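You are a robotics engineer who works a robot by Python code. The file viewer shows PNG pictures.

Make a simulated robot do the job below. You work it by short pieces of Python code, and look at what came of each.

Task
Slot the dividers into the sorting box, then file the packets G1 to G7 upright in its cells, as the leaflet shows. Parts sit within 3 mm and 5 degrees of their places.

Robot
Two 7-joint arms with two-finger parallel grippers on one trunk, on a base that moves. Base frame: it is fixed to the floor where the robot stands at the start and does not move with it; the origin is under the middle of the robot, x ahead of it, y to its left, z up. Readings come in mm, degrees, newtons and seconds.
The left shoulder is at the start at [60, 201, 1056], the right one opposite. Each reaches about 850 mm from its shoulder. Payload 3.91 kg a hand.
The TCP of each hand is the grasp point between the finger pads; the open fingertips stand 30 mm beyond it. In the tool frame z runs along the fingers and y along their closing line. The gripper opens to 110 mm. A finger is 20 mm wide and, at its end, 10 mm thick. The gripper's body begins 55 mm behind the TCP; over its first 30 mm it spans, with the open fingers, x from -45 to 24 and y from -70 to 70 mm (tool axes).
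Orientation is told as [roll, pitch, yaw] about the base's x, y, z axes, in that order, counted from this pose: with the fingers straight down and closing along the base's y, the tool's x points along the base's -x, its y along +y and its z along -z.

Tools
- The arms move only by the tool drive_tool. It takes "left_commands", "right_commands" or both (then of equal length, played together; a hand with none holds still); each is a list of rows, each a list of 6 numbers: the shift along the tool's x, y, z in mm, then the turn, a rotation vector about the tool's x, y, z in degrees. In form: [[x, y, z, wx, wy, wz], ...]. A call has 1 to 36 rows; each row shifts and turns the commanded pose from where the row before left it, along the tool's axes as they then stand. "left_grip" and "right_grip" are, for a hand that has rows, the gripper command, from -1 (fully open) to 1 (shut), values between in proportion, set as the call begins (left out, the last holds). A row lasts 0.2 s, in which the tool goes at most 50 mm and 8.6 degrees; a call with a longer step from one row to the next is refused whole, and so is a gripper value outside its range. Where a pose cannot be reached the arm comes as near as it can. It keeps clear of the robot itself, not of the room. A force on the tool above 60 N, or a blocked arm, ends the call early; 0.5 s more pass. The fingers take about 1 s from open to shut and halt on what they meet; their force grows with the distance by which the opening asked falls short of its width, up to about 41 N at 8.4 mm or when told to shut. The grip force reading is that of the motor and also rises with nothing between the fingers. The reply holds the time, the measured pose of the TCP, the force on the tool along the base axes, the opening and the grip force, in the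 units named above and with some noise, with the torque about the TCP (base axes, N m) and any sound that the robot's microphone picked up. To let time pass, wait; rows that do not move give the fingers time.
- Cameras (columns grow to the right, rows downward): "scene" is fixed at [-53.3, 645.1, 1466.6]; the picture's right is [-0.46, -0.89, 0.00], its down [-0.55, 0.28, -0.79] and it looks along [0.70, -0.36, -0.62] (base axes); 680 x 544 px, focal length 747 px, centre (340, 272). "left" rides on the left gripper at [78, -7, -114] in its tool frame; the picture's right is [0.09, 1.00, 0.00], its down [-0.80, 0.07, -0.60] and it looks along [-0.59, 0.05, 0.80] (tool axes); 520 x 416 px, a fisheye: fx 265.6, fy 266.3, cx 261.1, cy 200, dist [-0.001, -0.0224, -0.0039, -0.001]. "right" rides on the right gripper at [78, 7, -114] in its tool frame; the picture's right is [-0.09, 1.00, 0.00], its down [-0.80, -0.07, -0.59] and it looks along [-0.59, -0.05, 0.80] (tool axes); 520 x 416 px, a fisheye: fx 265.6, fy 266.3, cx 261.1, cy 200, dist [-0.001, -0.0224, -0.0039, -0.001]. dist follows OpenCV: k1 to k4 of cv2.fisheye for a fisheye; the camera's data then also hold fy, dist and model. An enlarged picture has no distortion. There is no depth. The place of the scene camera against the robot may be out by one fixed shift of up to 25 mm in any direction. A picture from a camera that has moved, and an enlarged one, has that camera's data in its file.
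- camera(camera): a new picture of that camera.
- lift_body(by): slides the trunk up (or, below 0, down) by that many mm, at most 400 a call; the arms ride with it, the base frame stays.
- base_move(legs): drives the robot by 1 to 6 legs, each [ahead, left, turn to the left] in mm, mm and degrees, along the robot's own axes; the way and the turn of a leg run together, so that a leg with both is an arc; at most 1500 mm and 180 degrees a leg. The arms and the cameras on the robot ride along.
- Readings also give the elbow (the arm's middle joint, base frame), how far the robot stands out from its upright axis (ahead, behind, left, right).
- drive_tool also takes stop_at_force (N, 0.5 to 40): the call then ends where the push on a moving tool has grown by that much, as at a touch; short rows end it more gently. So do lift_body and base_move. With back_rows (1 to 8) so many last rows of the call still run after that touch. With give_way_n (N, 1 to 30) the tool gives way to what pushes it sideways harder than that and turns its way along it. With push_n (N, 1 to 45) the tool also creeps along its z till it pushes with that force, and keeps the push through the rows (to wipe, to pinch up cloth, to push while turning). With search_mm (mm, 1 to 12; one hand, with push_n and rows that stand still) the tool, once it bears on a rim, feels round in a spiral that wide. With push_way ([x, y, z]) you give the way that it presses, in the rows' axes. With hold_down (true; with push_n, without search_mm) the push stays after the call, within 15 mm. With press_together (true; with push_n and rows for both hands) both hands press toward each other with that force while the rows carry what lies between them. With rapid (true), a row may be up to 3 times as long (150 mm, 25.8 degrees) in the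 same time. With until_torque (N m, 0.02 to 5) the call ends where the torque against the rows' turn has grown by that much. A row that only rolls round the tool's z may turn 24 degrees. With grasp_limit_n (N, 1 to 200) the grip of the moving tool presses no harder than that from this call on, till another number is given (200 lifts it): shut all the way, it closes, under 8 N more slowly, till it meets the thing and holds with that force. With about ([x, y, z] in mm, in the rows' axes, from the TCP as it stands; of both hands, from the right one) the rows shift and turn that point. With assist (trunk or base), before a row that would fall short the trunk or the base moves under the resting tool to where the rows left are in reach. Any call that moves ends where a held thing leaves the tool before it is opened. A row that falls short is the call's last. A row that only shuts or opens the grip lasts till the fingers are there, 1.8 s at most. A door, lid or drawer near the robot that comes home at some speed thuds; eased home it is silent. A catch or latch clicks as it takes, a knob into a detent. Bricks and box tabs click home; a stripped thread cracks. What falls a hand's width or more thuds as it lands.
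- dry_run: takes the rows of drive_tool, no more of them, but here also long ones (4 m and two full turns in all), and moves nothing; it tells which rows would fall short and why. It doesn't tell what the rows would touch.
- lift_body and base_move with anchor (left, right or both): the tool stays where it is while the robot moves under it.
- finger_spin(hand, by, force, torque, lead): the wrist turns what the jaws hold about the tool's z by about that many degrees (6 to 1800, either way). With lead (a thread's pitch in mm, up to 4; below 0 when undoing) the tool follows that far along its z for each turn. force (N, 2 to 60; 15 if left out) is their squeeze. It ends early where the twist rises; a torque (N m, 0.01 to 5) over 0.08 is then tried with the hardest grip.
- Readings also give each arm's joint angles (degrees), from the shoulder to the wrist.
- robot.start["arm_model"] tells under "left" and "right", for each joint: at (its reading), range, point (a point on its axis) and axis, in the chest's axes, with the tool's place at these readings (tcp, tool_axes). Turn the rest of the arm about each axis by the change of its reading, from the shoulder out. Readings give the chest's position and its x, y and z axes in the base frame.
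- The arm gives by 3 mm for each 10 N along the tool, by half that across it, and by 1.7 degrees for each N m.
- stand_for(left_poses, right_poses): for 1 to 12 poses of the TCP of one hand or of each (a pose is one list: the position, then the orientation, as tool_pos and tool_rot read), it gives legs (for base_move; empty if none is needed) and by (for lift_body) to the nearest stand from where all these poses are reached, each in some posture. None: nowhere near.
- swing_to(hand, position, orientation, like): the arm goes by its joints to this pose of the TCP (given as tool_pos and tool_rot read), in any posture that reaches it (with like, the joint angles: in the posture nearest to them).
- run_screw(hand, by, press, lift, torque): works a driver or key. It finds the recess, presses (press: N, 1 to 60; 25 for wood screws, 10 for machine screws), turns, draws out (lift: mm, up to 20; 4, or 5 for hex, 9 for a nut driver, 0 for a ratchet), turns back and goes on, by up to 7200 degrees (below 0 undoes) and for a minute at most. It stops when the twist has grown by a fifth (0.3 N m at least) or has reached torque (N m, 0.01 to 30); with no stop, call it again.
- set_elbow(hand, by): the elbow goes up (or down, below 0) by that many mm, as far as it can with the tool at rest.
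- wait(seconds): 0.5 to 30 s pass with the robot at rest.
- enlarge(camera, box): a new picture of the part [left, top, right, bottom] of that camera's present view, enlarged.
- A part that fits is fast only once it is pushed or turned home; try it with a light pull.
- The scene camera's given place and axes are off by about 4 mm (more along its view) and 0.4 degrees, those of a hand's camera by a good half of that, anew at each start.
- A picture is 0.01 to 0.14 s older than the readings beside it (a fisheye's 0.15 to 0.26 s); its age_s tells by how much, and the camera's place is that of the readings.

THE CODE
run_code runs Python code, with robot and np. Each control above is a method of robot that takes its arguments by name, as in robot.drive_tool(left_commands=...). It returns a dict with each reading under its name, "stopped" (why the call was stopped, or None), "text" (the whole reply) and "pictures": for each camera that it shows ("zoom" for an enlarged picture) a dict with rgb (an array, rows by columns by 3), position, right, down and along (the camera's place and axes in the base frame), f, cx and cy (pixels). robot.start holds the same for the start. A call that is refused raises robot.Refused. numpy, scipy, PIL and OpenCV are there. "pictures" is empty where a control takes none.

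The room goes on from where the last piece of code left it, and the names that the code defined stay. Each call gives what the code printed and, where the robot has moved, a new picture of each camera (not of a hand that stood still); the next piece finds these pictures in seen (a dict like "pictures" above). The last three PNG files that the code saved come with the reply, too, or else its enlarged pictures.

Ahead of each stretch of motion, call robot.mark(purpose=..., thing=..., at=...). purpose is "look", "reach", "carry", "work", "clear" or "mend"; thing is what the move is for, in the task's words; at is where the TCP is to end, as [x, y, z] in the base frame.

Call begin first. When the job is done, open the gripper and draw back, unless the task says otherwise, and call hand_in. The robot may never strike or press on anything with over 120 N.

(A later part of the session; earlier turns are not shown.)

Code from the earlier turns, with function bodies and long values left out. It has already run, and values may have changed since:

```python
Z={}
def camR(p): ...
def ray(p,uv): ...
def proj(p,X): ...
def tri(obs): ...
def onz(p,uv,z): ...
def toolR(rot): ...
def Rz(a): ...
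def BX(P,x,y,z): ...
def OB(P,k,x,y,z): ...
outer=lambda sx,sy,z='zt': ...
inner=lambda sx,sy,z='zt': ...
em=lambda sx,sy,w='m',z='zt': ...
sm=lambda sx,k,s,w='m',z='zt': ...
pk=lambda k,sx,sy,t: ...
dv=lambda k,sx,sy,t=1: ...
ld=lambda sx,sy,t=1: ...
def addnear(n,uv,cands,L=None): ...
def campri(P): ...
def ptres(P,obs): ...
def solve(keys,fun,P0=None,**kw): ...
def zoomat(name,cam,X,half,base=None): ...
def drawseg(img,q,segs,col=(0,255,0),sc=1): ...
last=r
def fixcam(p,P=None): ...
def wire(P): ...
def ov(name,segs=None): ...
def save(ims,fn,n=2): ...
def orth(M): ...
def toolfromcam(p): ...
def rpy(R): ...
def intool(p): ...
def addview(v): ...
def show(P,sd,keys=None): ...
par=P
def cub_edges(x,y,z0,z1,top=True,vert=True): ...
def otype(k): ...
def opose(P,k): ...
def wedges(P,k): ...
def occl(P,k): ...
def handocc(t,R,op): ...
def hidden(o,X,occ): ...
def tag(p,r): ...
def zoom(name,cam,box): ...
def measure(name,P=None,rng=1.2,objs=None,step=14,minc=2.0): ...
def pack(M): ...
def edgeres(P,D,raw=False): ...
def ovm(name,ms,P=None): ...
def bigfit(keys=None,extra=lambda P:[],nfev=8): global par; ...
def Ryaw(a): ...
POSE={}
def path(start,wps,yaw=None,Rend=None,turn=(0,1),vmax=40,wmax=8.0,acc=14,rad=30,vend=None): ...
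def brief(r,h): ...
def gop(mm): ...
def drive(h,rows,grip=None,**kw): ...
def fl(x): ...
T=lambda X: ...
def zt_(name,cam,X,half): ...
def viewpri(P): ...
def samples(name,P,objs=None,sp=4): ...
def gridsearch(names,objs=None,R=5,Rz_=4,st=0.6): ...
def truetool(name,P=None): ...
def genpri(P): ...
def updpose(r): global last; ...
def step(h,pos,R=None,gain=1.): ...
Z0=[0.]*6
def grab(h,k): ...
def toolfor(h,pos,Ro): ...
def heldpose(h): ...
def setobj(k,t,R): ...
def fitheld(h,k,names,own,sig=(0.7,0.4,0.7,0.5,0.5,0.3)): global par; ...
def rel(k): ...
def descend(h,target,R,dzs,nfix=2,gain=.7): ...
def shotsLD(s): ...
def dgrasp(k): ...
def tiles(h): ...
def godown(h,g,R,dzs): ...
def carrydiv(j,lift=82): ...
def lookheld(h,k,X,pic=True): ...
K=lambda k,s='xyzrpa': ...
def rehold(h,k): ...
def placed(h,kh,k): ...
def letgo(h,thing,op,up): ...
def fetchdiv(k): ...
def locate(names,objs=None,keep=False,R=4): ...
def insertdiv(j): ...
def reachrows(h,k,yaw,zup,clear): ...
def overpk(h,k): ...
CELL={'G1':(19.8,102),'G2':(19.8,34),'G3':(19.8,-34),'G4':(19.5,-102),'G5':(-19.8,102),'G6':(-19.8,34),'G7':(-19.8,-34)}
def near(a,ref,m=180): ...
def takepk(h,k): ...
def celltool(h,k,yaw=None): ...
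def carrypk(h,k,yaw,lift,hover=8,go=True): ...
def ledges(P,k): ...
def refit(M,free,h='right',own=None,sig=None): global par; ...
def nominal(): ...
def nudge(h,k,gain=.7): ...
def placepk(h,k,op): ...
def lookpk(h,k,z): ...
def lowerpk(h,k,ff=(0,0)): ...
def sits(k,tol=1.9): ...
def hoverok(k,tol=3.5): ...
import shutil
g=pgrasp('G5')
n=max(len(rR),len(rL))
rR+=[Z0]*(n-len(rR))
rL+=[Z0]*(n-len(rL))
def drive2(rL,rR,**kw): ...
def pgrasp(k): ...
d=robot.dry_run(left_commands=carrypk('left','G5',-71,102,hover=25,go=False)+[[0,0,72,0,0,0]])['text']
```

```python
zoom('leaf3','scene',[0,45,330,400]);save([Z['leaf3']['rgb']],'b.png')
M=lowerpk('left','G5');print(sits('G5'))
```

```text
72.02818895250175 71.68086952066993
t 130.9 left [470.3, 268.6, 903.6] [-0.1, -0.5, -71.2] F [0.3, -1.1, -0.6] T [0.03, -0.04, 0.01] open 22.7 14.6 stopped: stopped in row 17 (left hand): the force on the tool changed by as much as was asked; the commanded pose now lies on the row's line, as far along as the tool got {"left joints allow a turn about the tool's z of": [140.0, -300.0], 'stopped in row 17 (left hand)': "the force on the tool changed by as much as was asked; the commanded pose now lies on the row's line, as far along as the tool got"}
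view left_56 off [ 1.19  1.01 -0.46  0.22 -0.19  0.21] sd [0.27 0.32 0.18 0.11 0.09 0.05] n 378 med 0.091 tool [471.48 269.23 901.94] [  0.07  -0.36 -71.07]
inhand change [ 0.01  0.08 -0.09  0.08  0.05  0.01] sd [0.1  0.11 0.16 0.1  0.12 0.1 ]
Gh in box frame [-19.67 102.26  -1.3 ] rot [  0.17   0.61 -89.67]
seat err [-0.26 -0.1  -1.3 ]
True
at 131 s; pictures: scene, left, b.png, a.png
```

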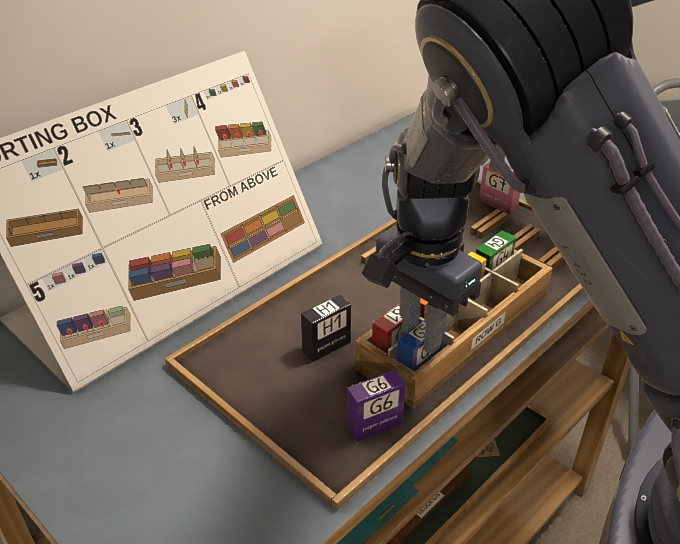

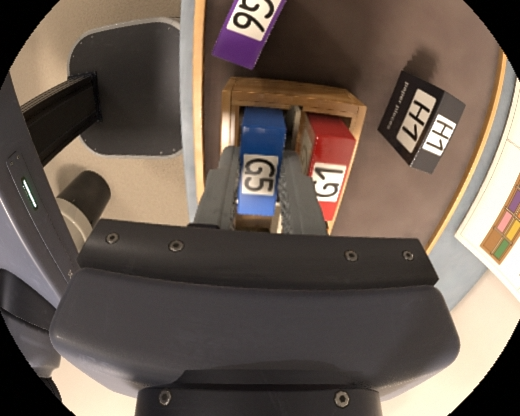

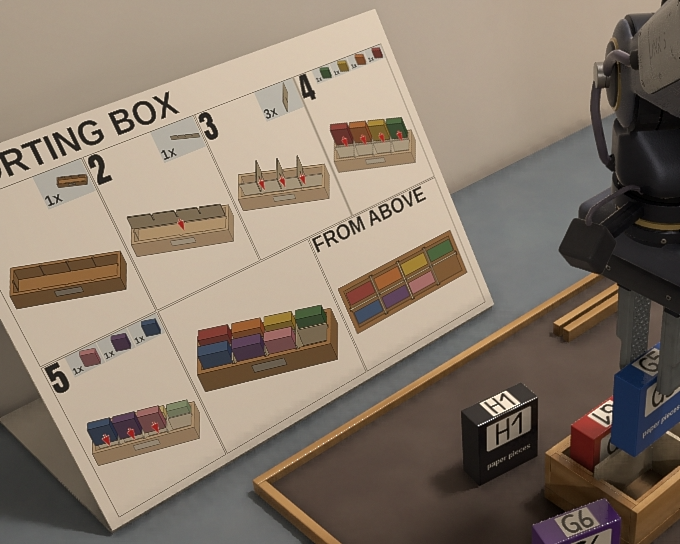

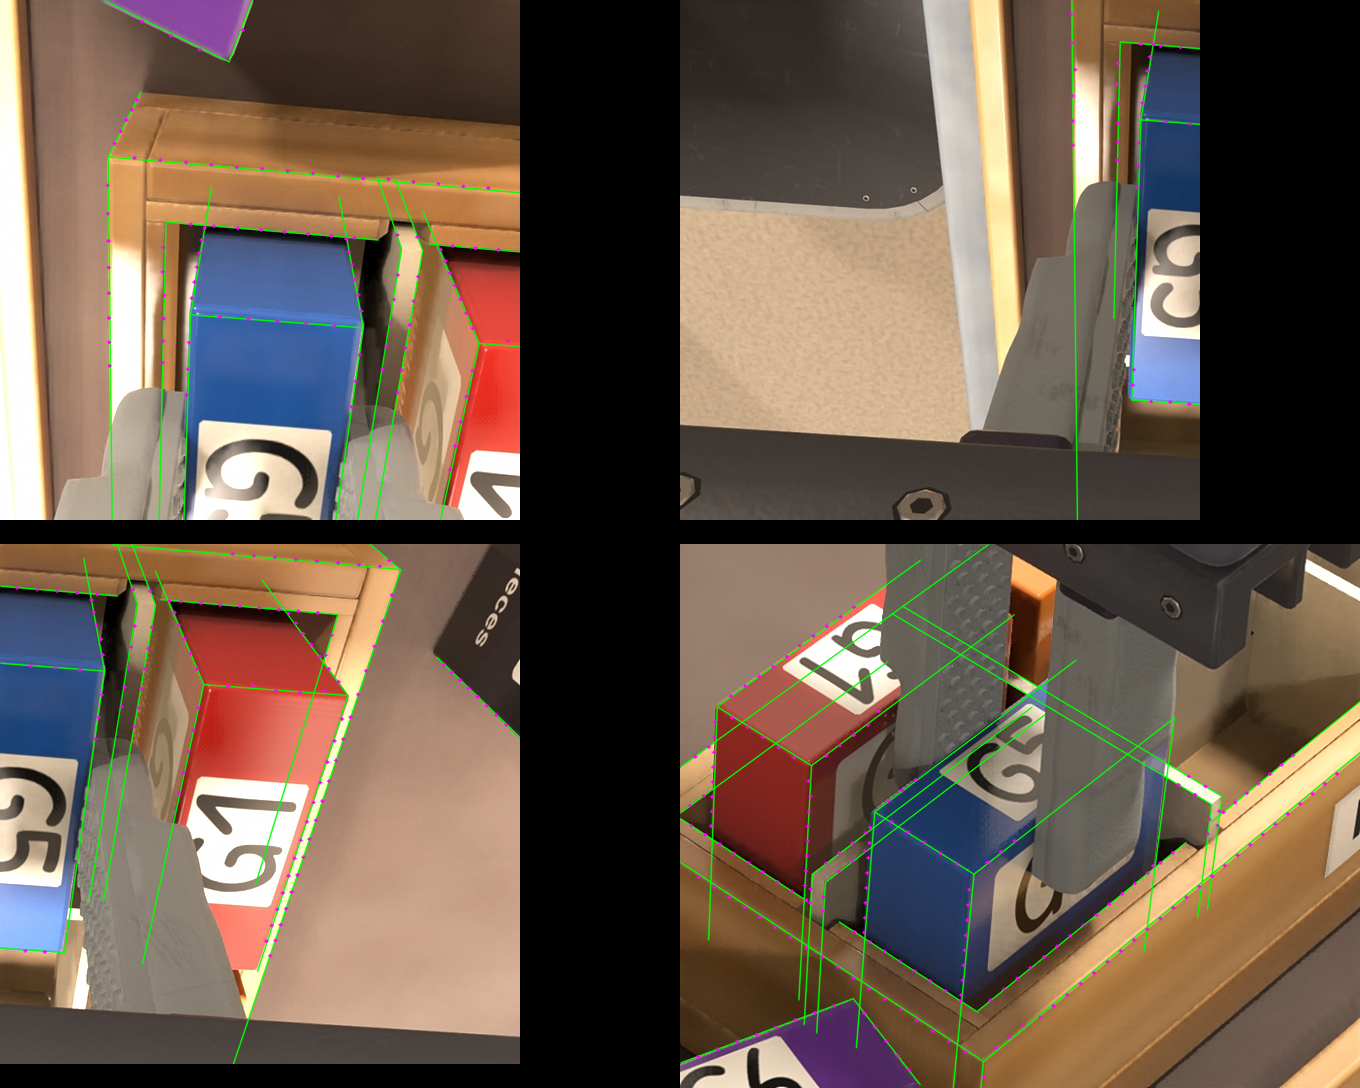

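```python
M=placepk('left','G5',29);print('hand in box frame',T(POSE['left'][0]-BX(par,0,0,par['zf'])))
assert 27<last['left_opening']<31
def riseout(h,rowsfun):
    t,R=POSE[h];pre=[[float(a) for a in np.r_[R.T@[0,0,d],0,0,0]] for d in(3,6)]
    POSE[h]=(t+[0,0,9],R);rows=pre+rowsfun();POSE[h]=(t,R);return rows
robot.mark(purpose='reach',thing='packet G6',at=fl(pgrasp('G6')))
rows=riseout('left',lambda:reachrows('left','G6',par['G6a']-180,944,13))
d=robot.dry_run(left_commands=rows+[[0,0,28,0,0,0]])['text'];print(d);assert d.startswith('every')
r=drive('left',rows)
overpk('left','G6')
```

```text
t 131.8 left [469.8, 270.6, 902.6] [-0.2, -0.5, -71.2] F [-0.5, -0.5, 0.5] T [-0.01, 0.03, 0.0] open 28.9 0.1 stopped: None {'left_mean force': [0.05, -0.06, 0.36], 'right_mean force': [0.14, 0.0, 0.04], "left joints allow a turn about the tool's z of": [140.0, -300.0]}
view left_57 off [ 0.71  0.16 -0.42 -0.08 -0.24  0.15] sd [0.23 0.23 0.16 0.08 0.08 0.04] n 453 med 0.110 tool [471.52 270.01 901.26] [ -0.05  -0.57 -71.07]
med 0.128 
G5b in box frame [-19.85 101.48   0.  ] rot [  0.     0.   -89.78]
hand in box frame [-19.81 105.46  82.84]
every row is in reach
t 134.1 left [431.0, 348.9, 915.1] [0.0, -0.3, -89.6] F [0.2, -0.2, 0.6] T [-0.03, 0.01, -0.02] open 28.9 0.1 stopped: None {"left joints allow a turn about the tool's z of": [110.0, -340.0]}
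view left_58 off [ 0.58 -0.39  1.21  0.34 -0.12  0.03] sd [0.4  0.36 0.4  0.13 0.12 0.06] n 210 med 0.228 tool [432.76 348.34 915.96] [  0.11   0.05 -89.74]
med 0.154 G6y+0.42 G6a+0.93
err [-0.84  0.21 29.29]
at 134 s; pictures: scene, left, a.png
```

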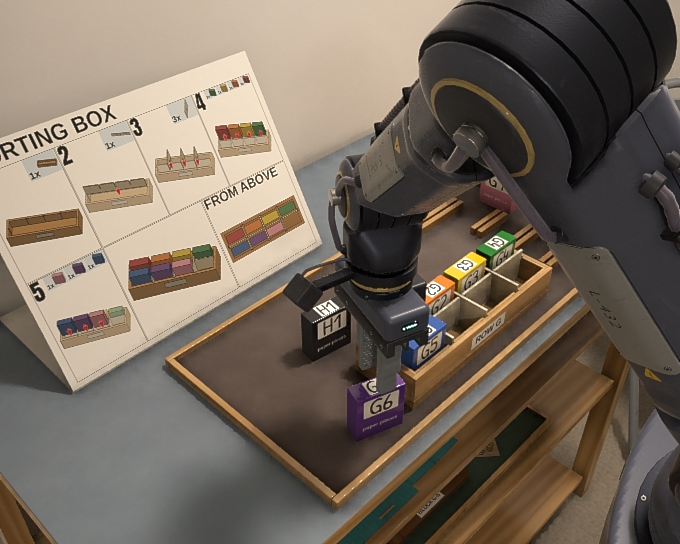

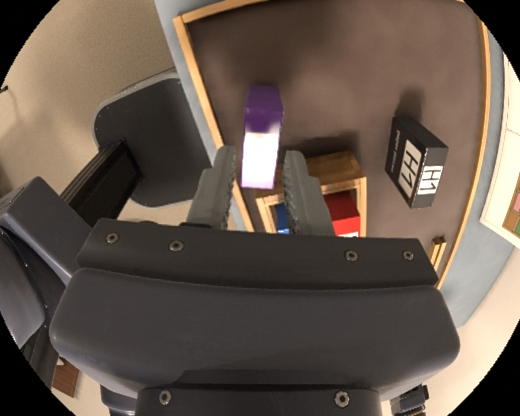

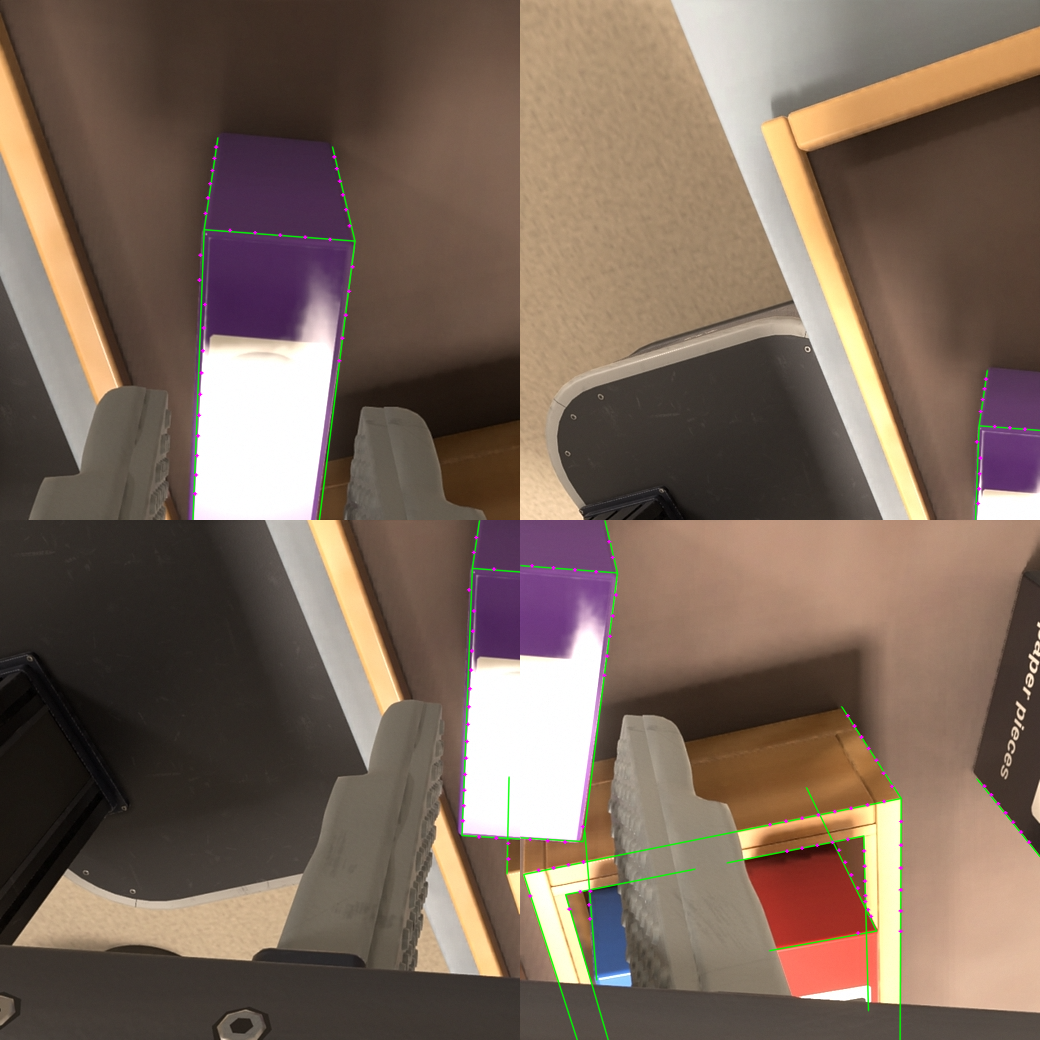

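```python
par['G6a']-=0.8
def takepk(h,k,op=None):
    g=pgrasp(k);yaw=near(par[k+'a'],rpy(POSE[h][1])[2])
    drive(h,godown(h,g,Ryaw(yaw),[6,10,8,3] if op is None else [3.5,6,8,7,3]),grip=None if op is None else gop(op));assert last['stopped'] is None and abs(last[h+'_force'][2])<3
    drive(h,[Z0],grip=1,grasp_limit_n=16)
    ns=tiles(h);locate(ns,R=4,objs=None)
    for n in ns: Z[n]['objs'].remove(k)
    grab(h,k);M=fitheld(h,'Gh',ns,ns[0],sig=(1,1,.6,.5,.5,.7));print('err',T(POSE[h][0]-g))
    assert 20<last[h+'_opening']<25.5
    return M
takepk('left','G6',op=40)
d=robot.dry_run(left_commands=carrypk('left','G6',-71,102,hover=25,go=False)+[[0,0,72,0,0,0]])['text'];print(d);assert d.startswith('every')
M=carrypk('left','G6',-71,102,hover=25)
```

```text
t 135.3 left [432.2, 347.5, 885.2] [0.0, -0.3, -89.6] F [-0.3, -0.1, 0.2] T [0.05, -0.01, -0.01] open 39.6 0.1 stopped: None {"left joints allow a turn about the tool's z of": [110.0, -340.0]}
t 137.1 left [431.9, 348.0, 885.3] [-0.1, 0.1, -89.9] F [0.1, -0.7, 1.3] T [-0.02, 0.0, -0.03] open 22.8 13.8 stopped: None {'left_mean force': [-0.03, 0.02, 0.52], 'right_mean force': [-0.01, -0.07, -0.07], "left joints allow a turn about the tool's z of": [110.0, -340.0]}
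view left_60 off [ 0.91  1.87 -0.39 -0.06 -0.01  0.2 ] sd [0.34 0.29 0.39 0.12 0.12 0.07] n 173 med 0.101 tool [433.64 349.   885.37] [ -0.11  -0.05 -89.67]
in hand [-0.01 -0.07 80.81] [   0.11   -0.05 -179.86]
inhand change [ 0.65 -0.03  0.09  0.1   0.53 -0.11] sd [0.29 0.28 0.42 0.22 0.18 0.36]
Gh in box frame [-29.45 193.19 -14.1 ] rot [ 0.14 -0.59 70.89]
err [ 0.49  0.09 -1.39]
every row is in reach
t 139.8 left [494.7, 201.6, 971.4] [0.0, -0.6, -70.6] F [0.0, -0.9, 0.4] T [0.02, 0.02, -0.02] open 22.8 13.4 stopped: None {"left joints allow a turn about the tool's z of": [150.0, -290.0]}
view left_61 off [ 0.91  0.66 -1.03  0.15 -0.05  0.06] sd [0.34 0.38 0.15 0.09 0.09 0.03] n 590 med 0.094 tool [496.93 201.36 972.  ] [ -0.09  -0.61 -70.64]
inhand change [-0.05  0.31  0.55 -0.15  0.36 -0.49] sd [0.16 0.13 0.25 0.15 0.15 0.21]
Gh in box frame [-18.36  31.98  72.09] rot [ 0.04 -0.16 90.56]
inhand change [-0.03  0.1   0.18  0.01  0.03 -0.22] sd [0.15 0.13 0.23 0.14 0.15 0.19]
Gh in box frame [-18.27  31.94  71.92] rot [ 0.05 -0.2  90.78]
at 140 s; pictures: scene, left, a.png
```

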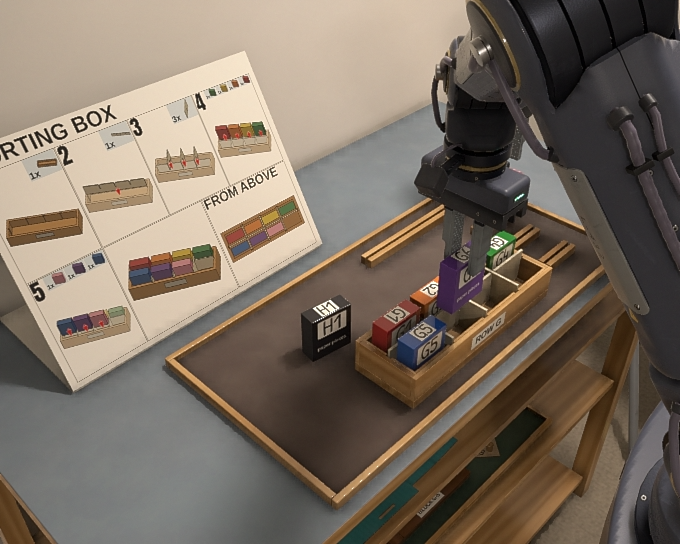

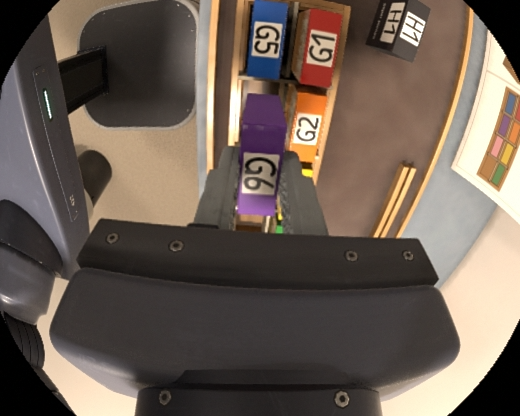

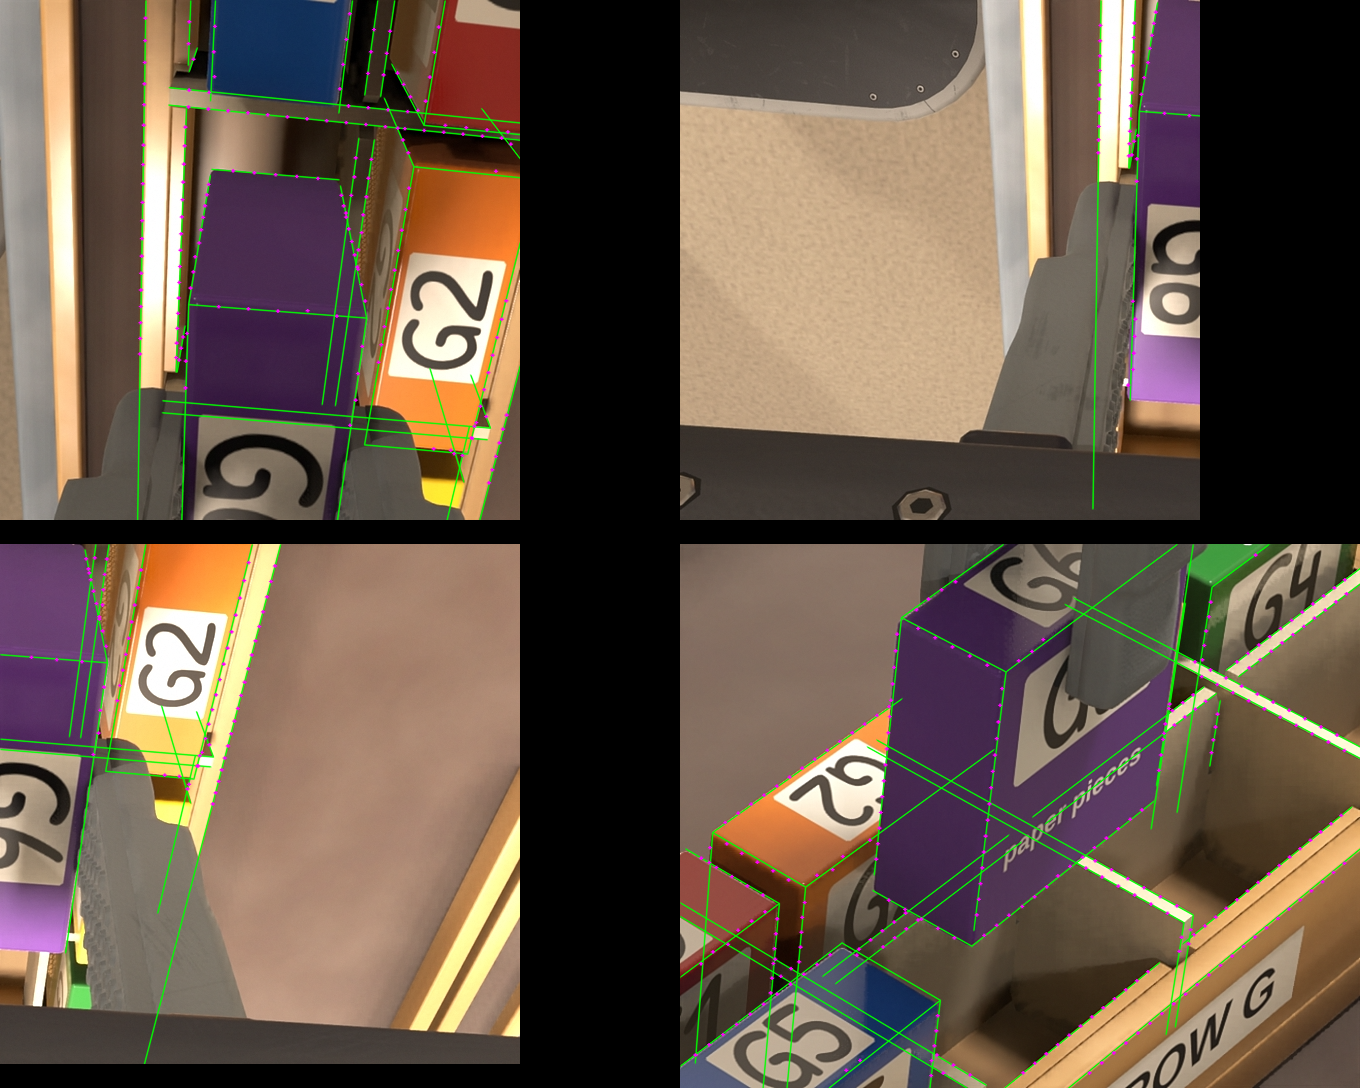

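```python
def lowerpk(h,k,ff=(0,0)):
    tS,RS=celltool(h,k);tS=tS+Rz(par['ba'])@[ff[0],ff[1],0];D_=POSE[h][0][2]-tS[2];gap=D_-par['LH']
    n=int(np.ceil((gap+1)/5));dzs=[(gap+1)/n]*n+[4,4.5,5,5,5,5,5,5,3.2,1.7,0.7]
    print(D_,sum(dzs))
    drive(h,descend(h,tS,RS,dzs,nfix=min(n,3),gain=.5),stop_at_force=5)
    return lookpk(h,k,870)
M=lowerpk('left','G6',ff=(-.2,0));print(sits('G6'));print('hand in box frame',T(POSE['left'][0]-BX(par,0,0,par['zf'])))
```

```text
71.92246358231148 70.97514415047966
t 143.4 left [489.7, 202.9, 901.1] [0.0, -0.8, -71.2] F [-0.1, 0.0, 1.7] T [-0.02, 0.02, 0.0] open 22.8 14.5 stopped: None {"left joints allow a turn about the tool's z of": [150.0, -290.0]}
view left_62 off [ 2.72 -1.35  0.41  0.52  0.42  0.23] sd [0.21 0.24 0.1  0.09 0.08 0.04] n 572 med 0.090 tool [491.95 203.69 899.47] [ -0.24  -0.28 -70.94]
inhand change [ 0.01  0.04 -0.04  0.05  0.02  0.02] sd [0.1  0.1  0.14 0.1  0.11 0.1 ]
Gh in box frame [-22.43  36.09  -0.59] rot [ 0.1  -0.6  90.43]
seat err [-2.87  1.74 -0.59]
False
hand in box frame [-22.5   36.08  81.  ]
at 143 s; pictures: scene, left, a.png
```

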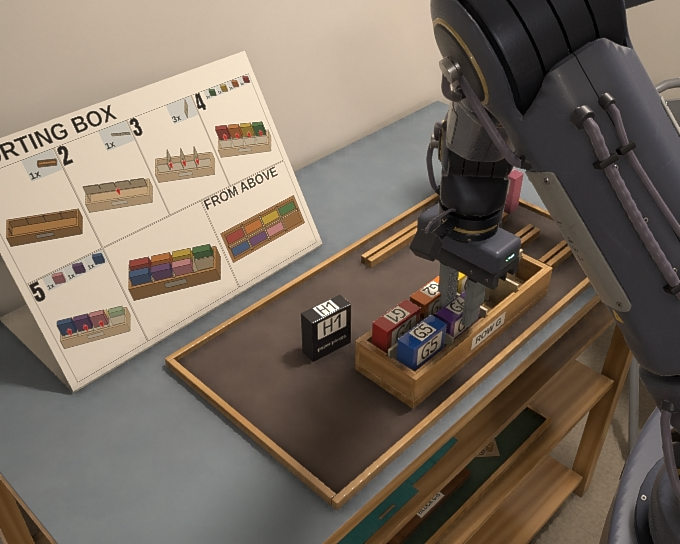

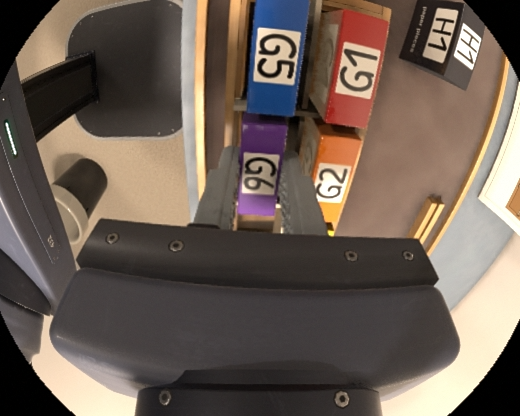

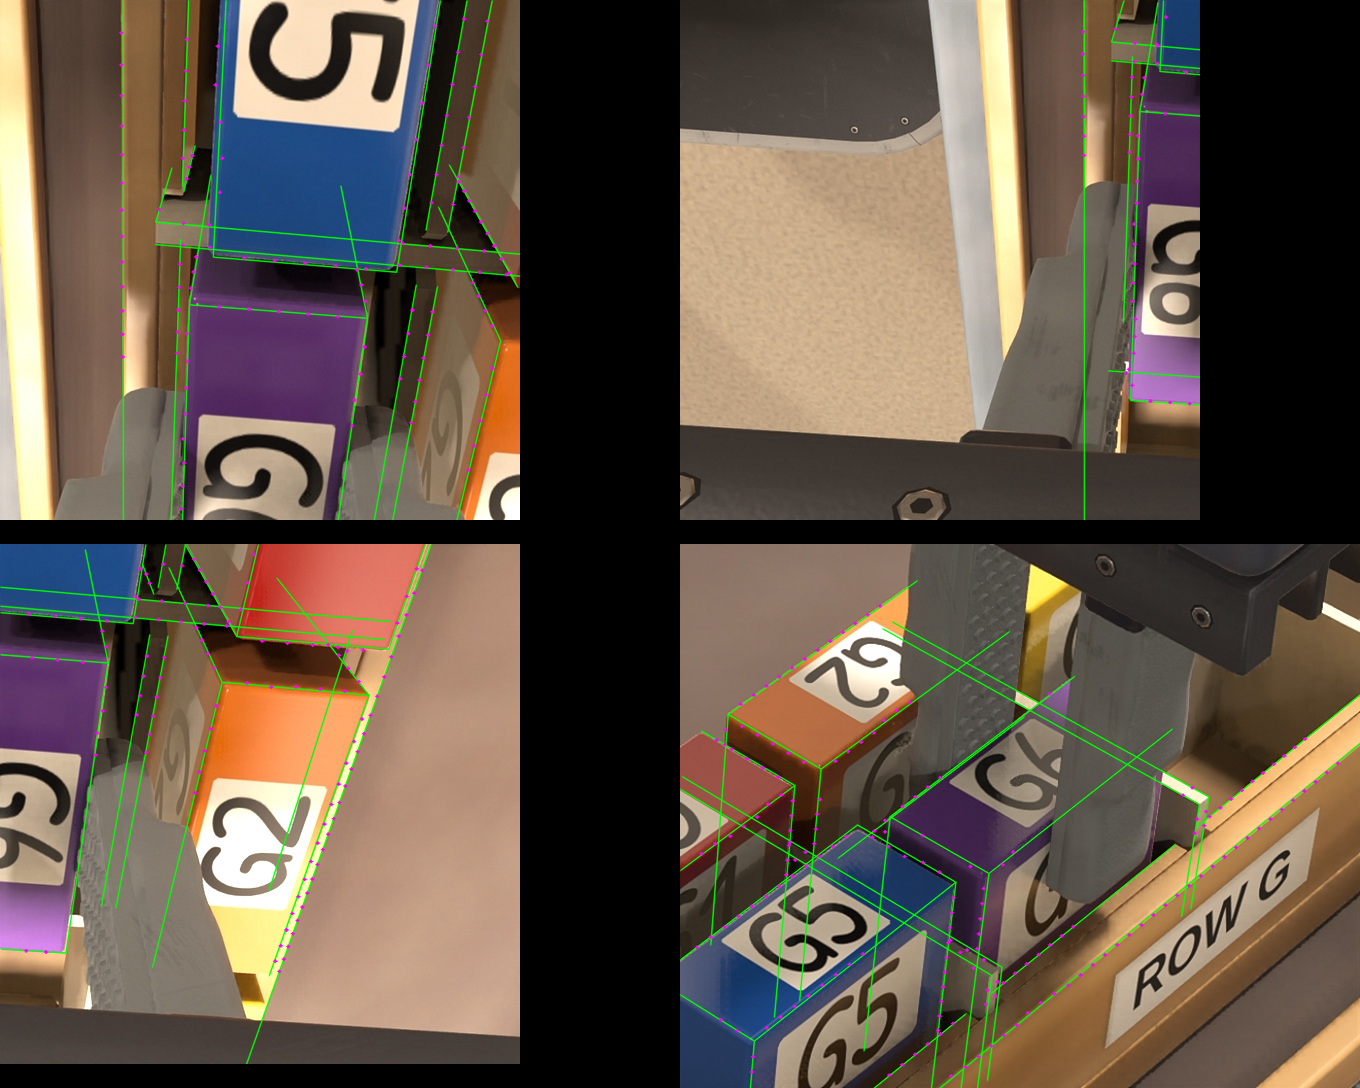

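```python
def nudge(h,k,gain=.9):
    to,Ro=opose(par,'Gh');e=(BX(par,*CELL[k],par['zf'])-(to+Ro@[0,0,33]))*gain;e[2]=0;R=POSE[h][1]
    rows=[[float(a) for a in np.r_[R.T@v,0,0,0]] for v in(e*.4+[0,0,1.0],e*.6,np.array([0,0,-.8]))]
    drive(h,rows,stop_at_force=5);return lookpk(h,k,870)
M=nudge('left','G6');print(sits('G6'));print('hand in box frame',T(POSE['left'][0]-BX(par,0,0,par['zf'])))
```

```text
t 144.4 left [494.3, 203.1, 899.7] [0.0, -0.8, -71.1] F [-0.9, -0.3, 0.8] T [0.03, 0.05, 0.04] open 22.8 13.8 stopped: None {"left joints allow a turn about the tool's z of": [150.0, -290.0]}
view left_63 off [ 2.64 -1.51 -0.85  0.35  0.26  0.09] sd [0.22 0.27 0.11 0.1  0.08 0.04] n 527 med 0.123 tool [495.2  203.29 899.08] [ -0.21  -0.33 -71.06]
inhand change [ 0.02  0.03 -0.05  0.02  0.02  0.01] sd [0.1  0.11 0.15 0.1  0.11 0.1 ]
Gh in box frame [-19.45  34.55  -0.82] rot [ 0.11 -0.51 90.3 ]
seat err [ 0.11  0.25 -0.82]
True
hand in box frame [-19.56  34.68  80.73]
at 144 s; pictures: scene, left, a.png
```

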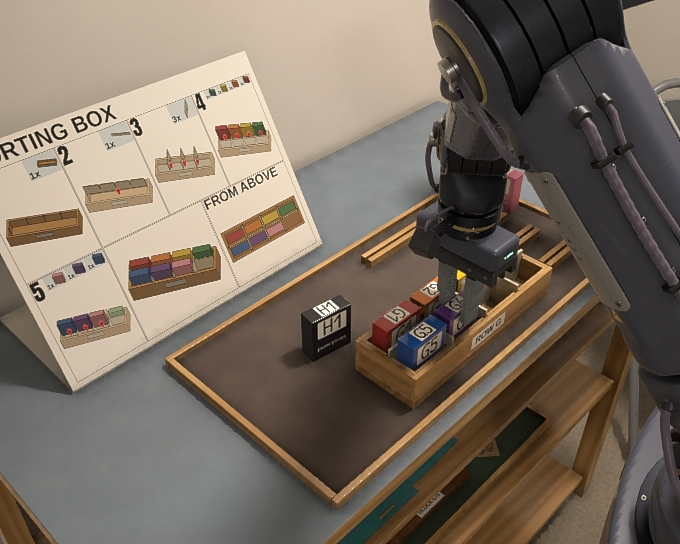

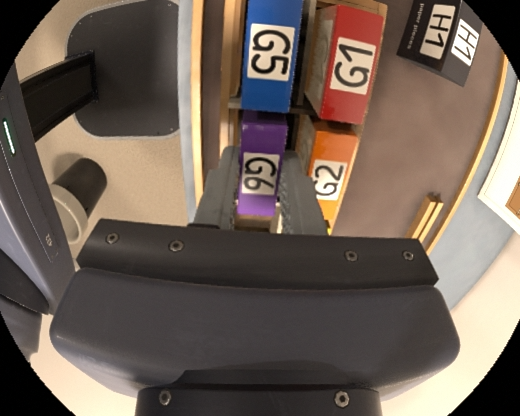

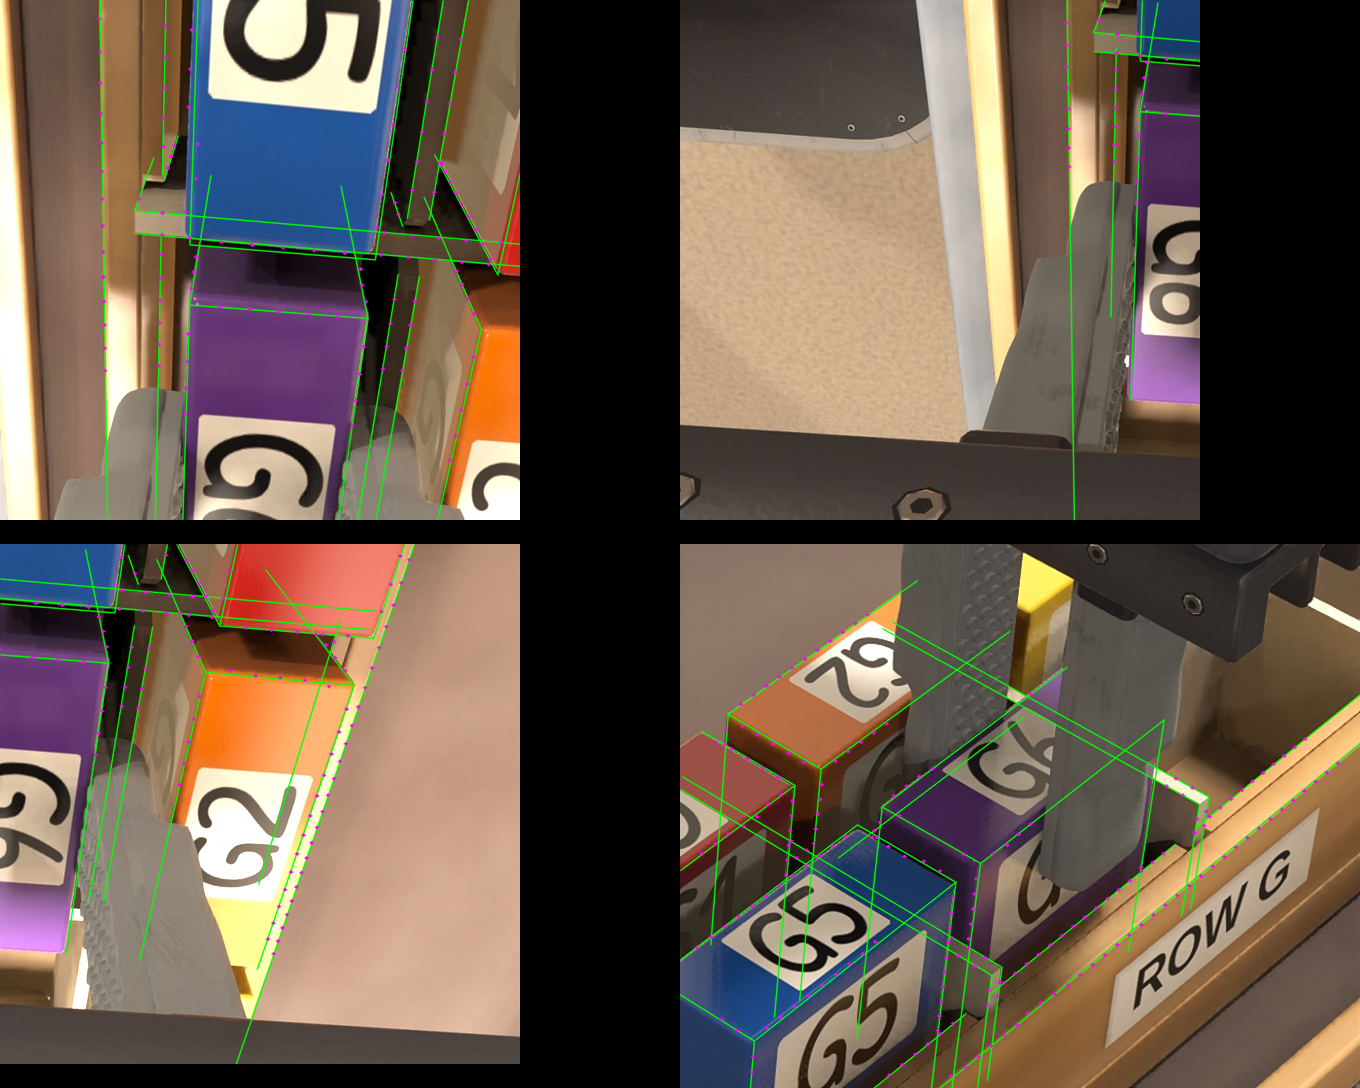

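```python
M=placepk('left','G6',28.6);print('hand in box frame',T(POSE['left'][0]-BX(par,0,0,par['zf'])))
assert 27<last['left_opening']<31
e=overpk('right','G7');assert np.abs(e[:2]).max()<5
park=BX(par,0,320,1040)
rL=riseout('left',lambda:path(POSE['left'],[POSE['left'][0]+[0,0,60],park],vmax=36,acc=10,rad=[(42,50)]))
g=pgrasp('G7');rR=godown('right',g,Ryaw(par['G7a']),[6,10,8,3]);rR=[Z0]*(len(rL)-len(rR))+rR
d=robot.dry_run(left_commands=rL,right_commands=rR)['text'];print(d);assert d.startswith('every')
robot.mark(purpose='reach',thing='packet G7 (right hand; the left draws back from G6)',at=fl(g))
r=drive2(rL,rR);assert last['stopped'] is None and abs(last['right_force'][2])<3
h,k='right','G7'
drive(h,[Z0],grip=1,grasp_limit_n=16)
ns=tiles(h);locate(ns,R=4)
for n in ns: Z[n]['objs'].remove(k)
grab(h,k);M=fitheld(h,'Gh',ns,ns[0],sig=(1,1,.6,.5,.5,.7));print('err',T(POSE[h][0]-g))
zt_('chk','scene',BX(par,0,0,875),105);save([ovm(ns[0],M[ns[0]]),ovm('chk',measure('chk'))],'a.png')
```

```text
t 145.2 left [493.0, 203.1, 899.1] [-0.1, -0.8, -71.1] F [-0.2, -0.8, -0.3] T [-0.02, -0.04, 0.0] open 29.0 0.1 stopped: None {'left_mean force': [0.29, -0.24, 0.81], 'right_mean force': [-0.12, -0.35, 0.08], "left joints allow a turn about the tool's z of": [150.0, -290.0]}
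view left_64 off [ 2.87  0.45 -0.91  0.25  0.27  0.03] sd [0.2  0.22 0.1  0.08 0.07 0.03] n 595 med 0.135 tool [495.58 203.96 898.53] [ -0.27  -0.42 -71.05]
med 0.107 bx+0.23 by-0.23 Lbx+0.28 Lby-0.35 Dleftx+0.43 Dlefty-0.33 Dlefta-0.29 G6ba-0.39
G6b in box frame [-19.52  34.37   0.  ] rot [ 0.    0.   89.88]
hand in box frame [-18.93  35.06  79.94]
view right_64 off [-0.11  0.1  -1.5   0.19 -0.21 -0.19] sd [0.56 0.46 0.31 0.15 0.17 0.05] n 145 med 0.139 tool [747.8  -53.94 911.11] [ 0.31 -0.18 20.51]
med 0.106 G7x+0.31 G7y+0.59
err [-1.43 -0.44 24.14]
every row is in reach
t 148.7 left [417.6, 479.5, 1039.6] [-0.1, -0.9, -71.2] F [-0.8, -0.1, 0.3] T [-0.02, 0.0, -0.04] open 29.0 0.1 stopped: None {"left joints allow a turn about the tool's z of": [90.0, -270.0], "right joints allow a turn about the tool's z of": [210.0, -190.0]}
t 148.7 right [748.3, -51.6, 888.6] [0.3, 0.2, 20.6] F [0.4, 0.2, 0.4] T [-0.02, 0.02, 0.0] open 40.0 0.2 stopped: None {"left joints allow a turn about the tool's z of": [90.0, -270.0], "right joints allow a turn about the tool's z of": [210.0, -190.0]}
t 150.7 right [747.4, -52.4, 889.1] [-0.1, 0.1, 20.8] F [-0.4, -0.4, -0.2] T [0.01, 0.0, -0.01] open 22.8 15.1 stopped: None {'left_mean force': [0.0, 0.02, -0.16], 'right_mean force': [0.0, 0.09, -0.15], "right joints allow a turn about the tool's z of": [210.0, -190.0]}
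view right_66 off [ 0.77 -0.63  0.44  0.3   0.08 -0.07] sd [0.4  0.39 0.27 0.14 0.13 0.06] n 98 med 0.131 tool [749.08 -52.38 889.54] [ 0.17 -0.02 20.71]
in hand [-0.27 -0.33 84.97] [0.17 0.01 0.15]
inhand change [ 0.7   0.17 -0.57 -0.12  0.38 -0.  ] sd [0.89 1.95 2.27 0.23 0.19 0.34]
Gh in box frame [ 135.34 -289.57  -13.35] rot [-0.18  0.39  1.35]
err [-0.14  1.17  2.86]
at 151 s; pictures: scene, right, left, a.png
```

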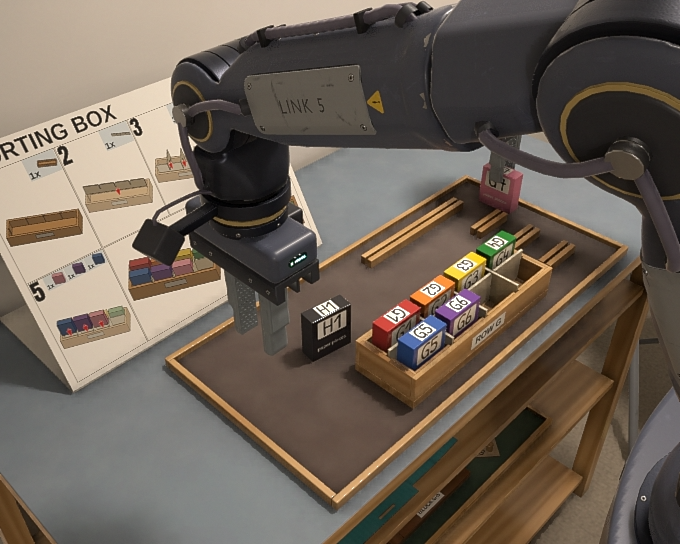

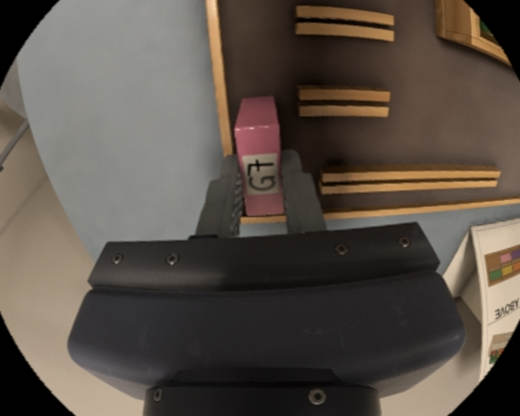

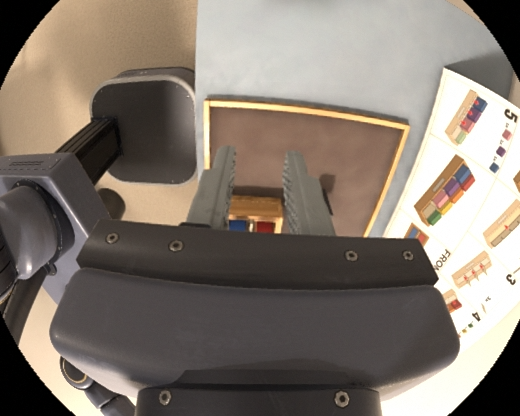

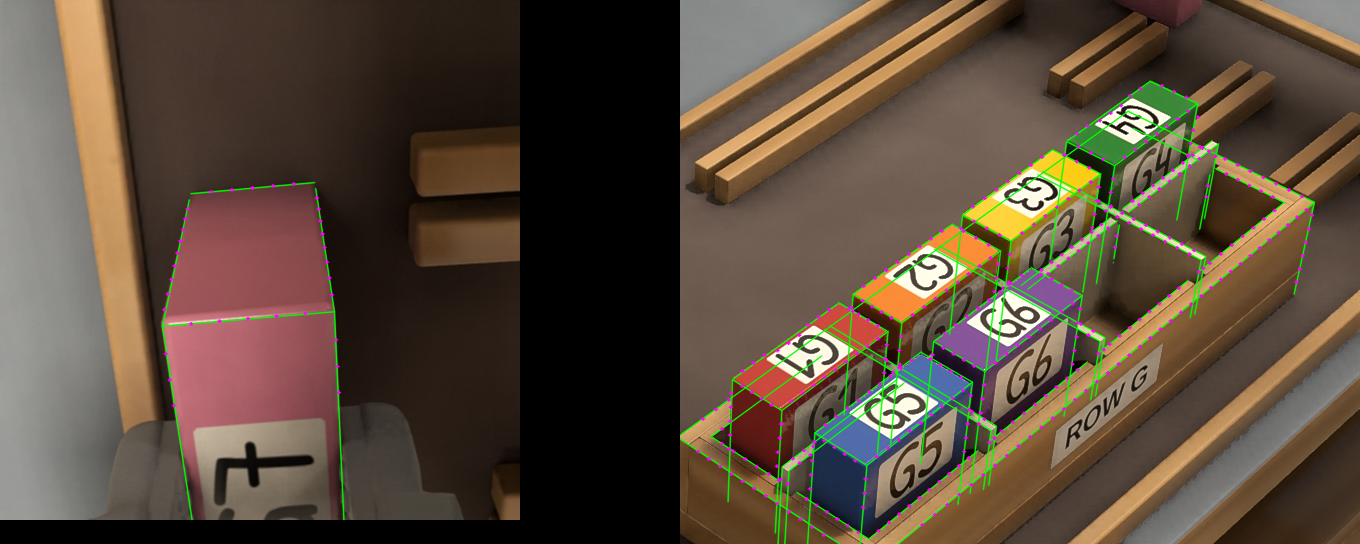

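```python
d=robot.dry_run(right_commands=carrypk('right','G7',109,102,hover=24,go=False)+[[0,0,72,0,0,0]])['text'];print(d);assert d.startswith('every')
M=carrypk('right','G7',109,102,hover=24)
```

```text
every row is in reach
t 155.5 right [518.4, 136.5, 972.2] [0.3, -0.5, 109.4] F [0.0, -0.6, -0.4] T [0.04, 0.05, 0.01] open 22.8 15.2 stopped: None {"right joints allow a turn about the tool's z of": [280.0, -150.0]}
view right_67 off [-0.15  2.73  0.79 -0.12 -0.53 -0.08] sd [0.44 0.53 0.17 0.13 0.11 0.04] n 490 med 0.087 tool [518.62 137.94 972.95] [ -0.15  -0.18 109.39]
inhand change [ 0.37  0.33 -1.34 -0.07 -0.15 -0.54] sd [0.13 0.12 0.16 0.16 0.13 0.18]
Gh in box frame [-19.   -35.27  71.75] rot [ 0.02 -0.16 90.51]
inhand change [ 0.04  0.06 -0.19 -0.01 -0.01 -0.12] sd [0.12 0.11 0.15 0.14 0.13 0.17]
Gh in box frame [-19.04 -35.28  71.86] rot [ 0.04 -0.13 90.61]
at 155 s; pictures: scene, right, a.png
```

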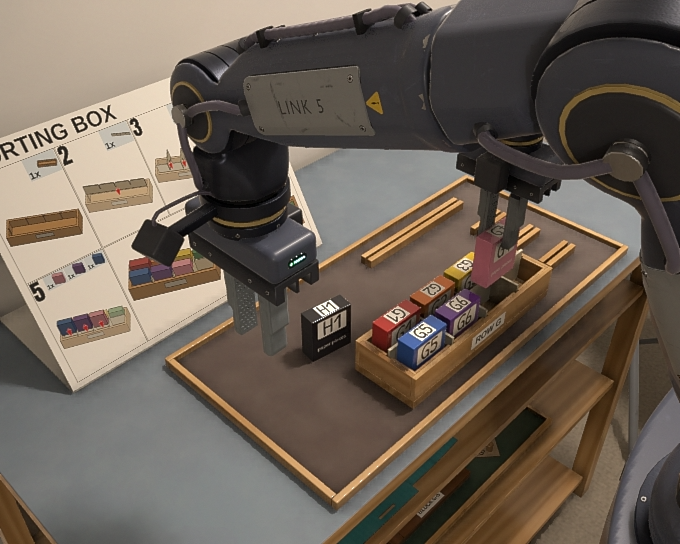

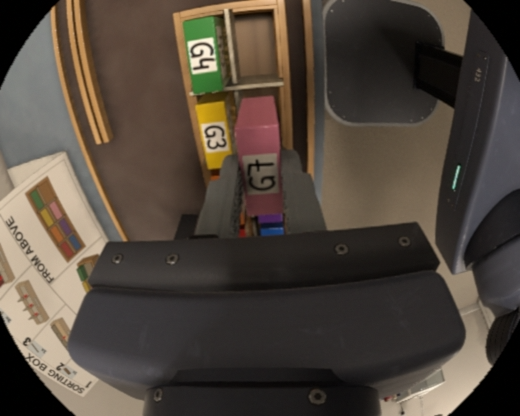

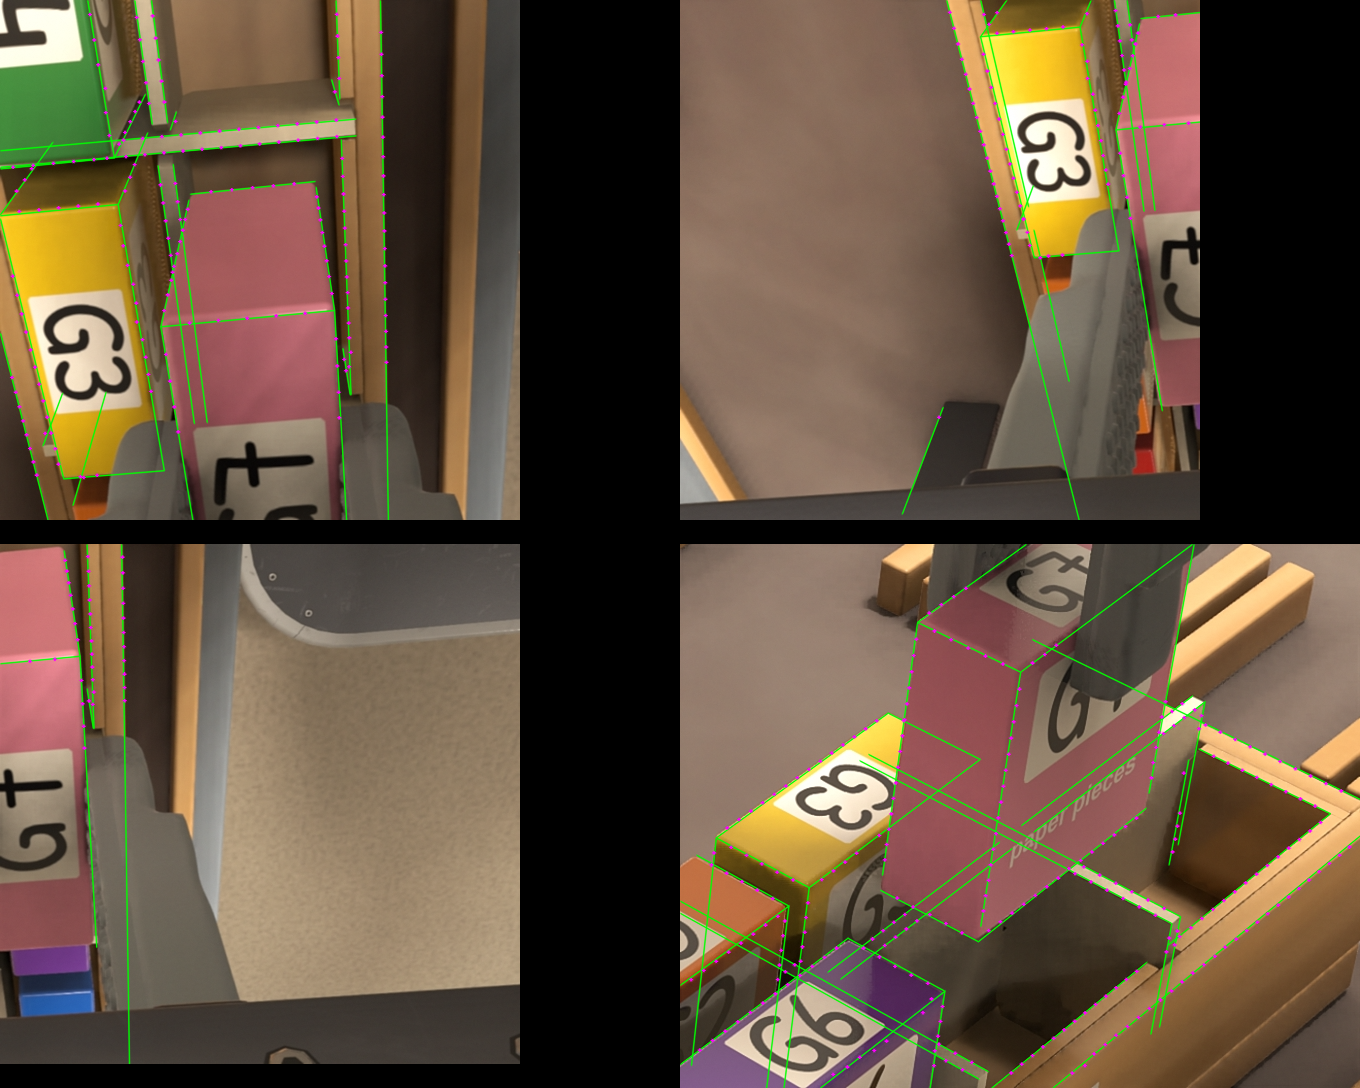

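```python
M=lowerpk('right','G7');print(sits('G7'));print('hand in box frame',T(POSE['right'][0]-BX(par,0,0,par['zf'])))
```

```text
71.85873236169596 70.91141292986414
t 159.1 right [515.1, 140.6, 903.4] [0.4, -0.2, 108.8] F [-0.8, -1.4, 4.3] T [-0.14, -0.06, -0.04] open 22.8 15.4 stopped: None {"right joints allow a turn about the tool's z of": [280.0, -160.0]}
view right_68 off [ 0.57  1.28  0.88 -0.22 -0.4  -0.09] sd [0.26 0.31 0.11 0.11 0.09 0.04] n 495 med 0.081 tool [517.07 139.44 902.1 ] [  0.     0.06 108.75]
inhand change [ 0.02 -0.01  0.04 -0.   -0.02  0.  ] sd [0.1  0.1  0.12 0.1  0.1  0.09]
Gh in box frame [-20.38 -33.54   0.76] rot [ 0.08  0.17 89.99]
seat err [-0.83  0.56  0.76]
True
hand in box frame [-20.05 -32.75  83.67]
at 159 s; pictures: scene, right, a.png
```

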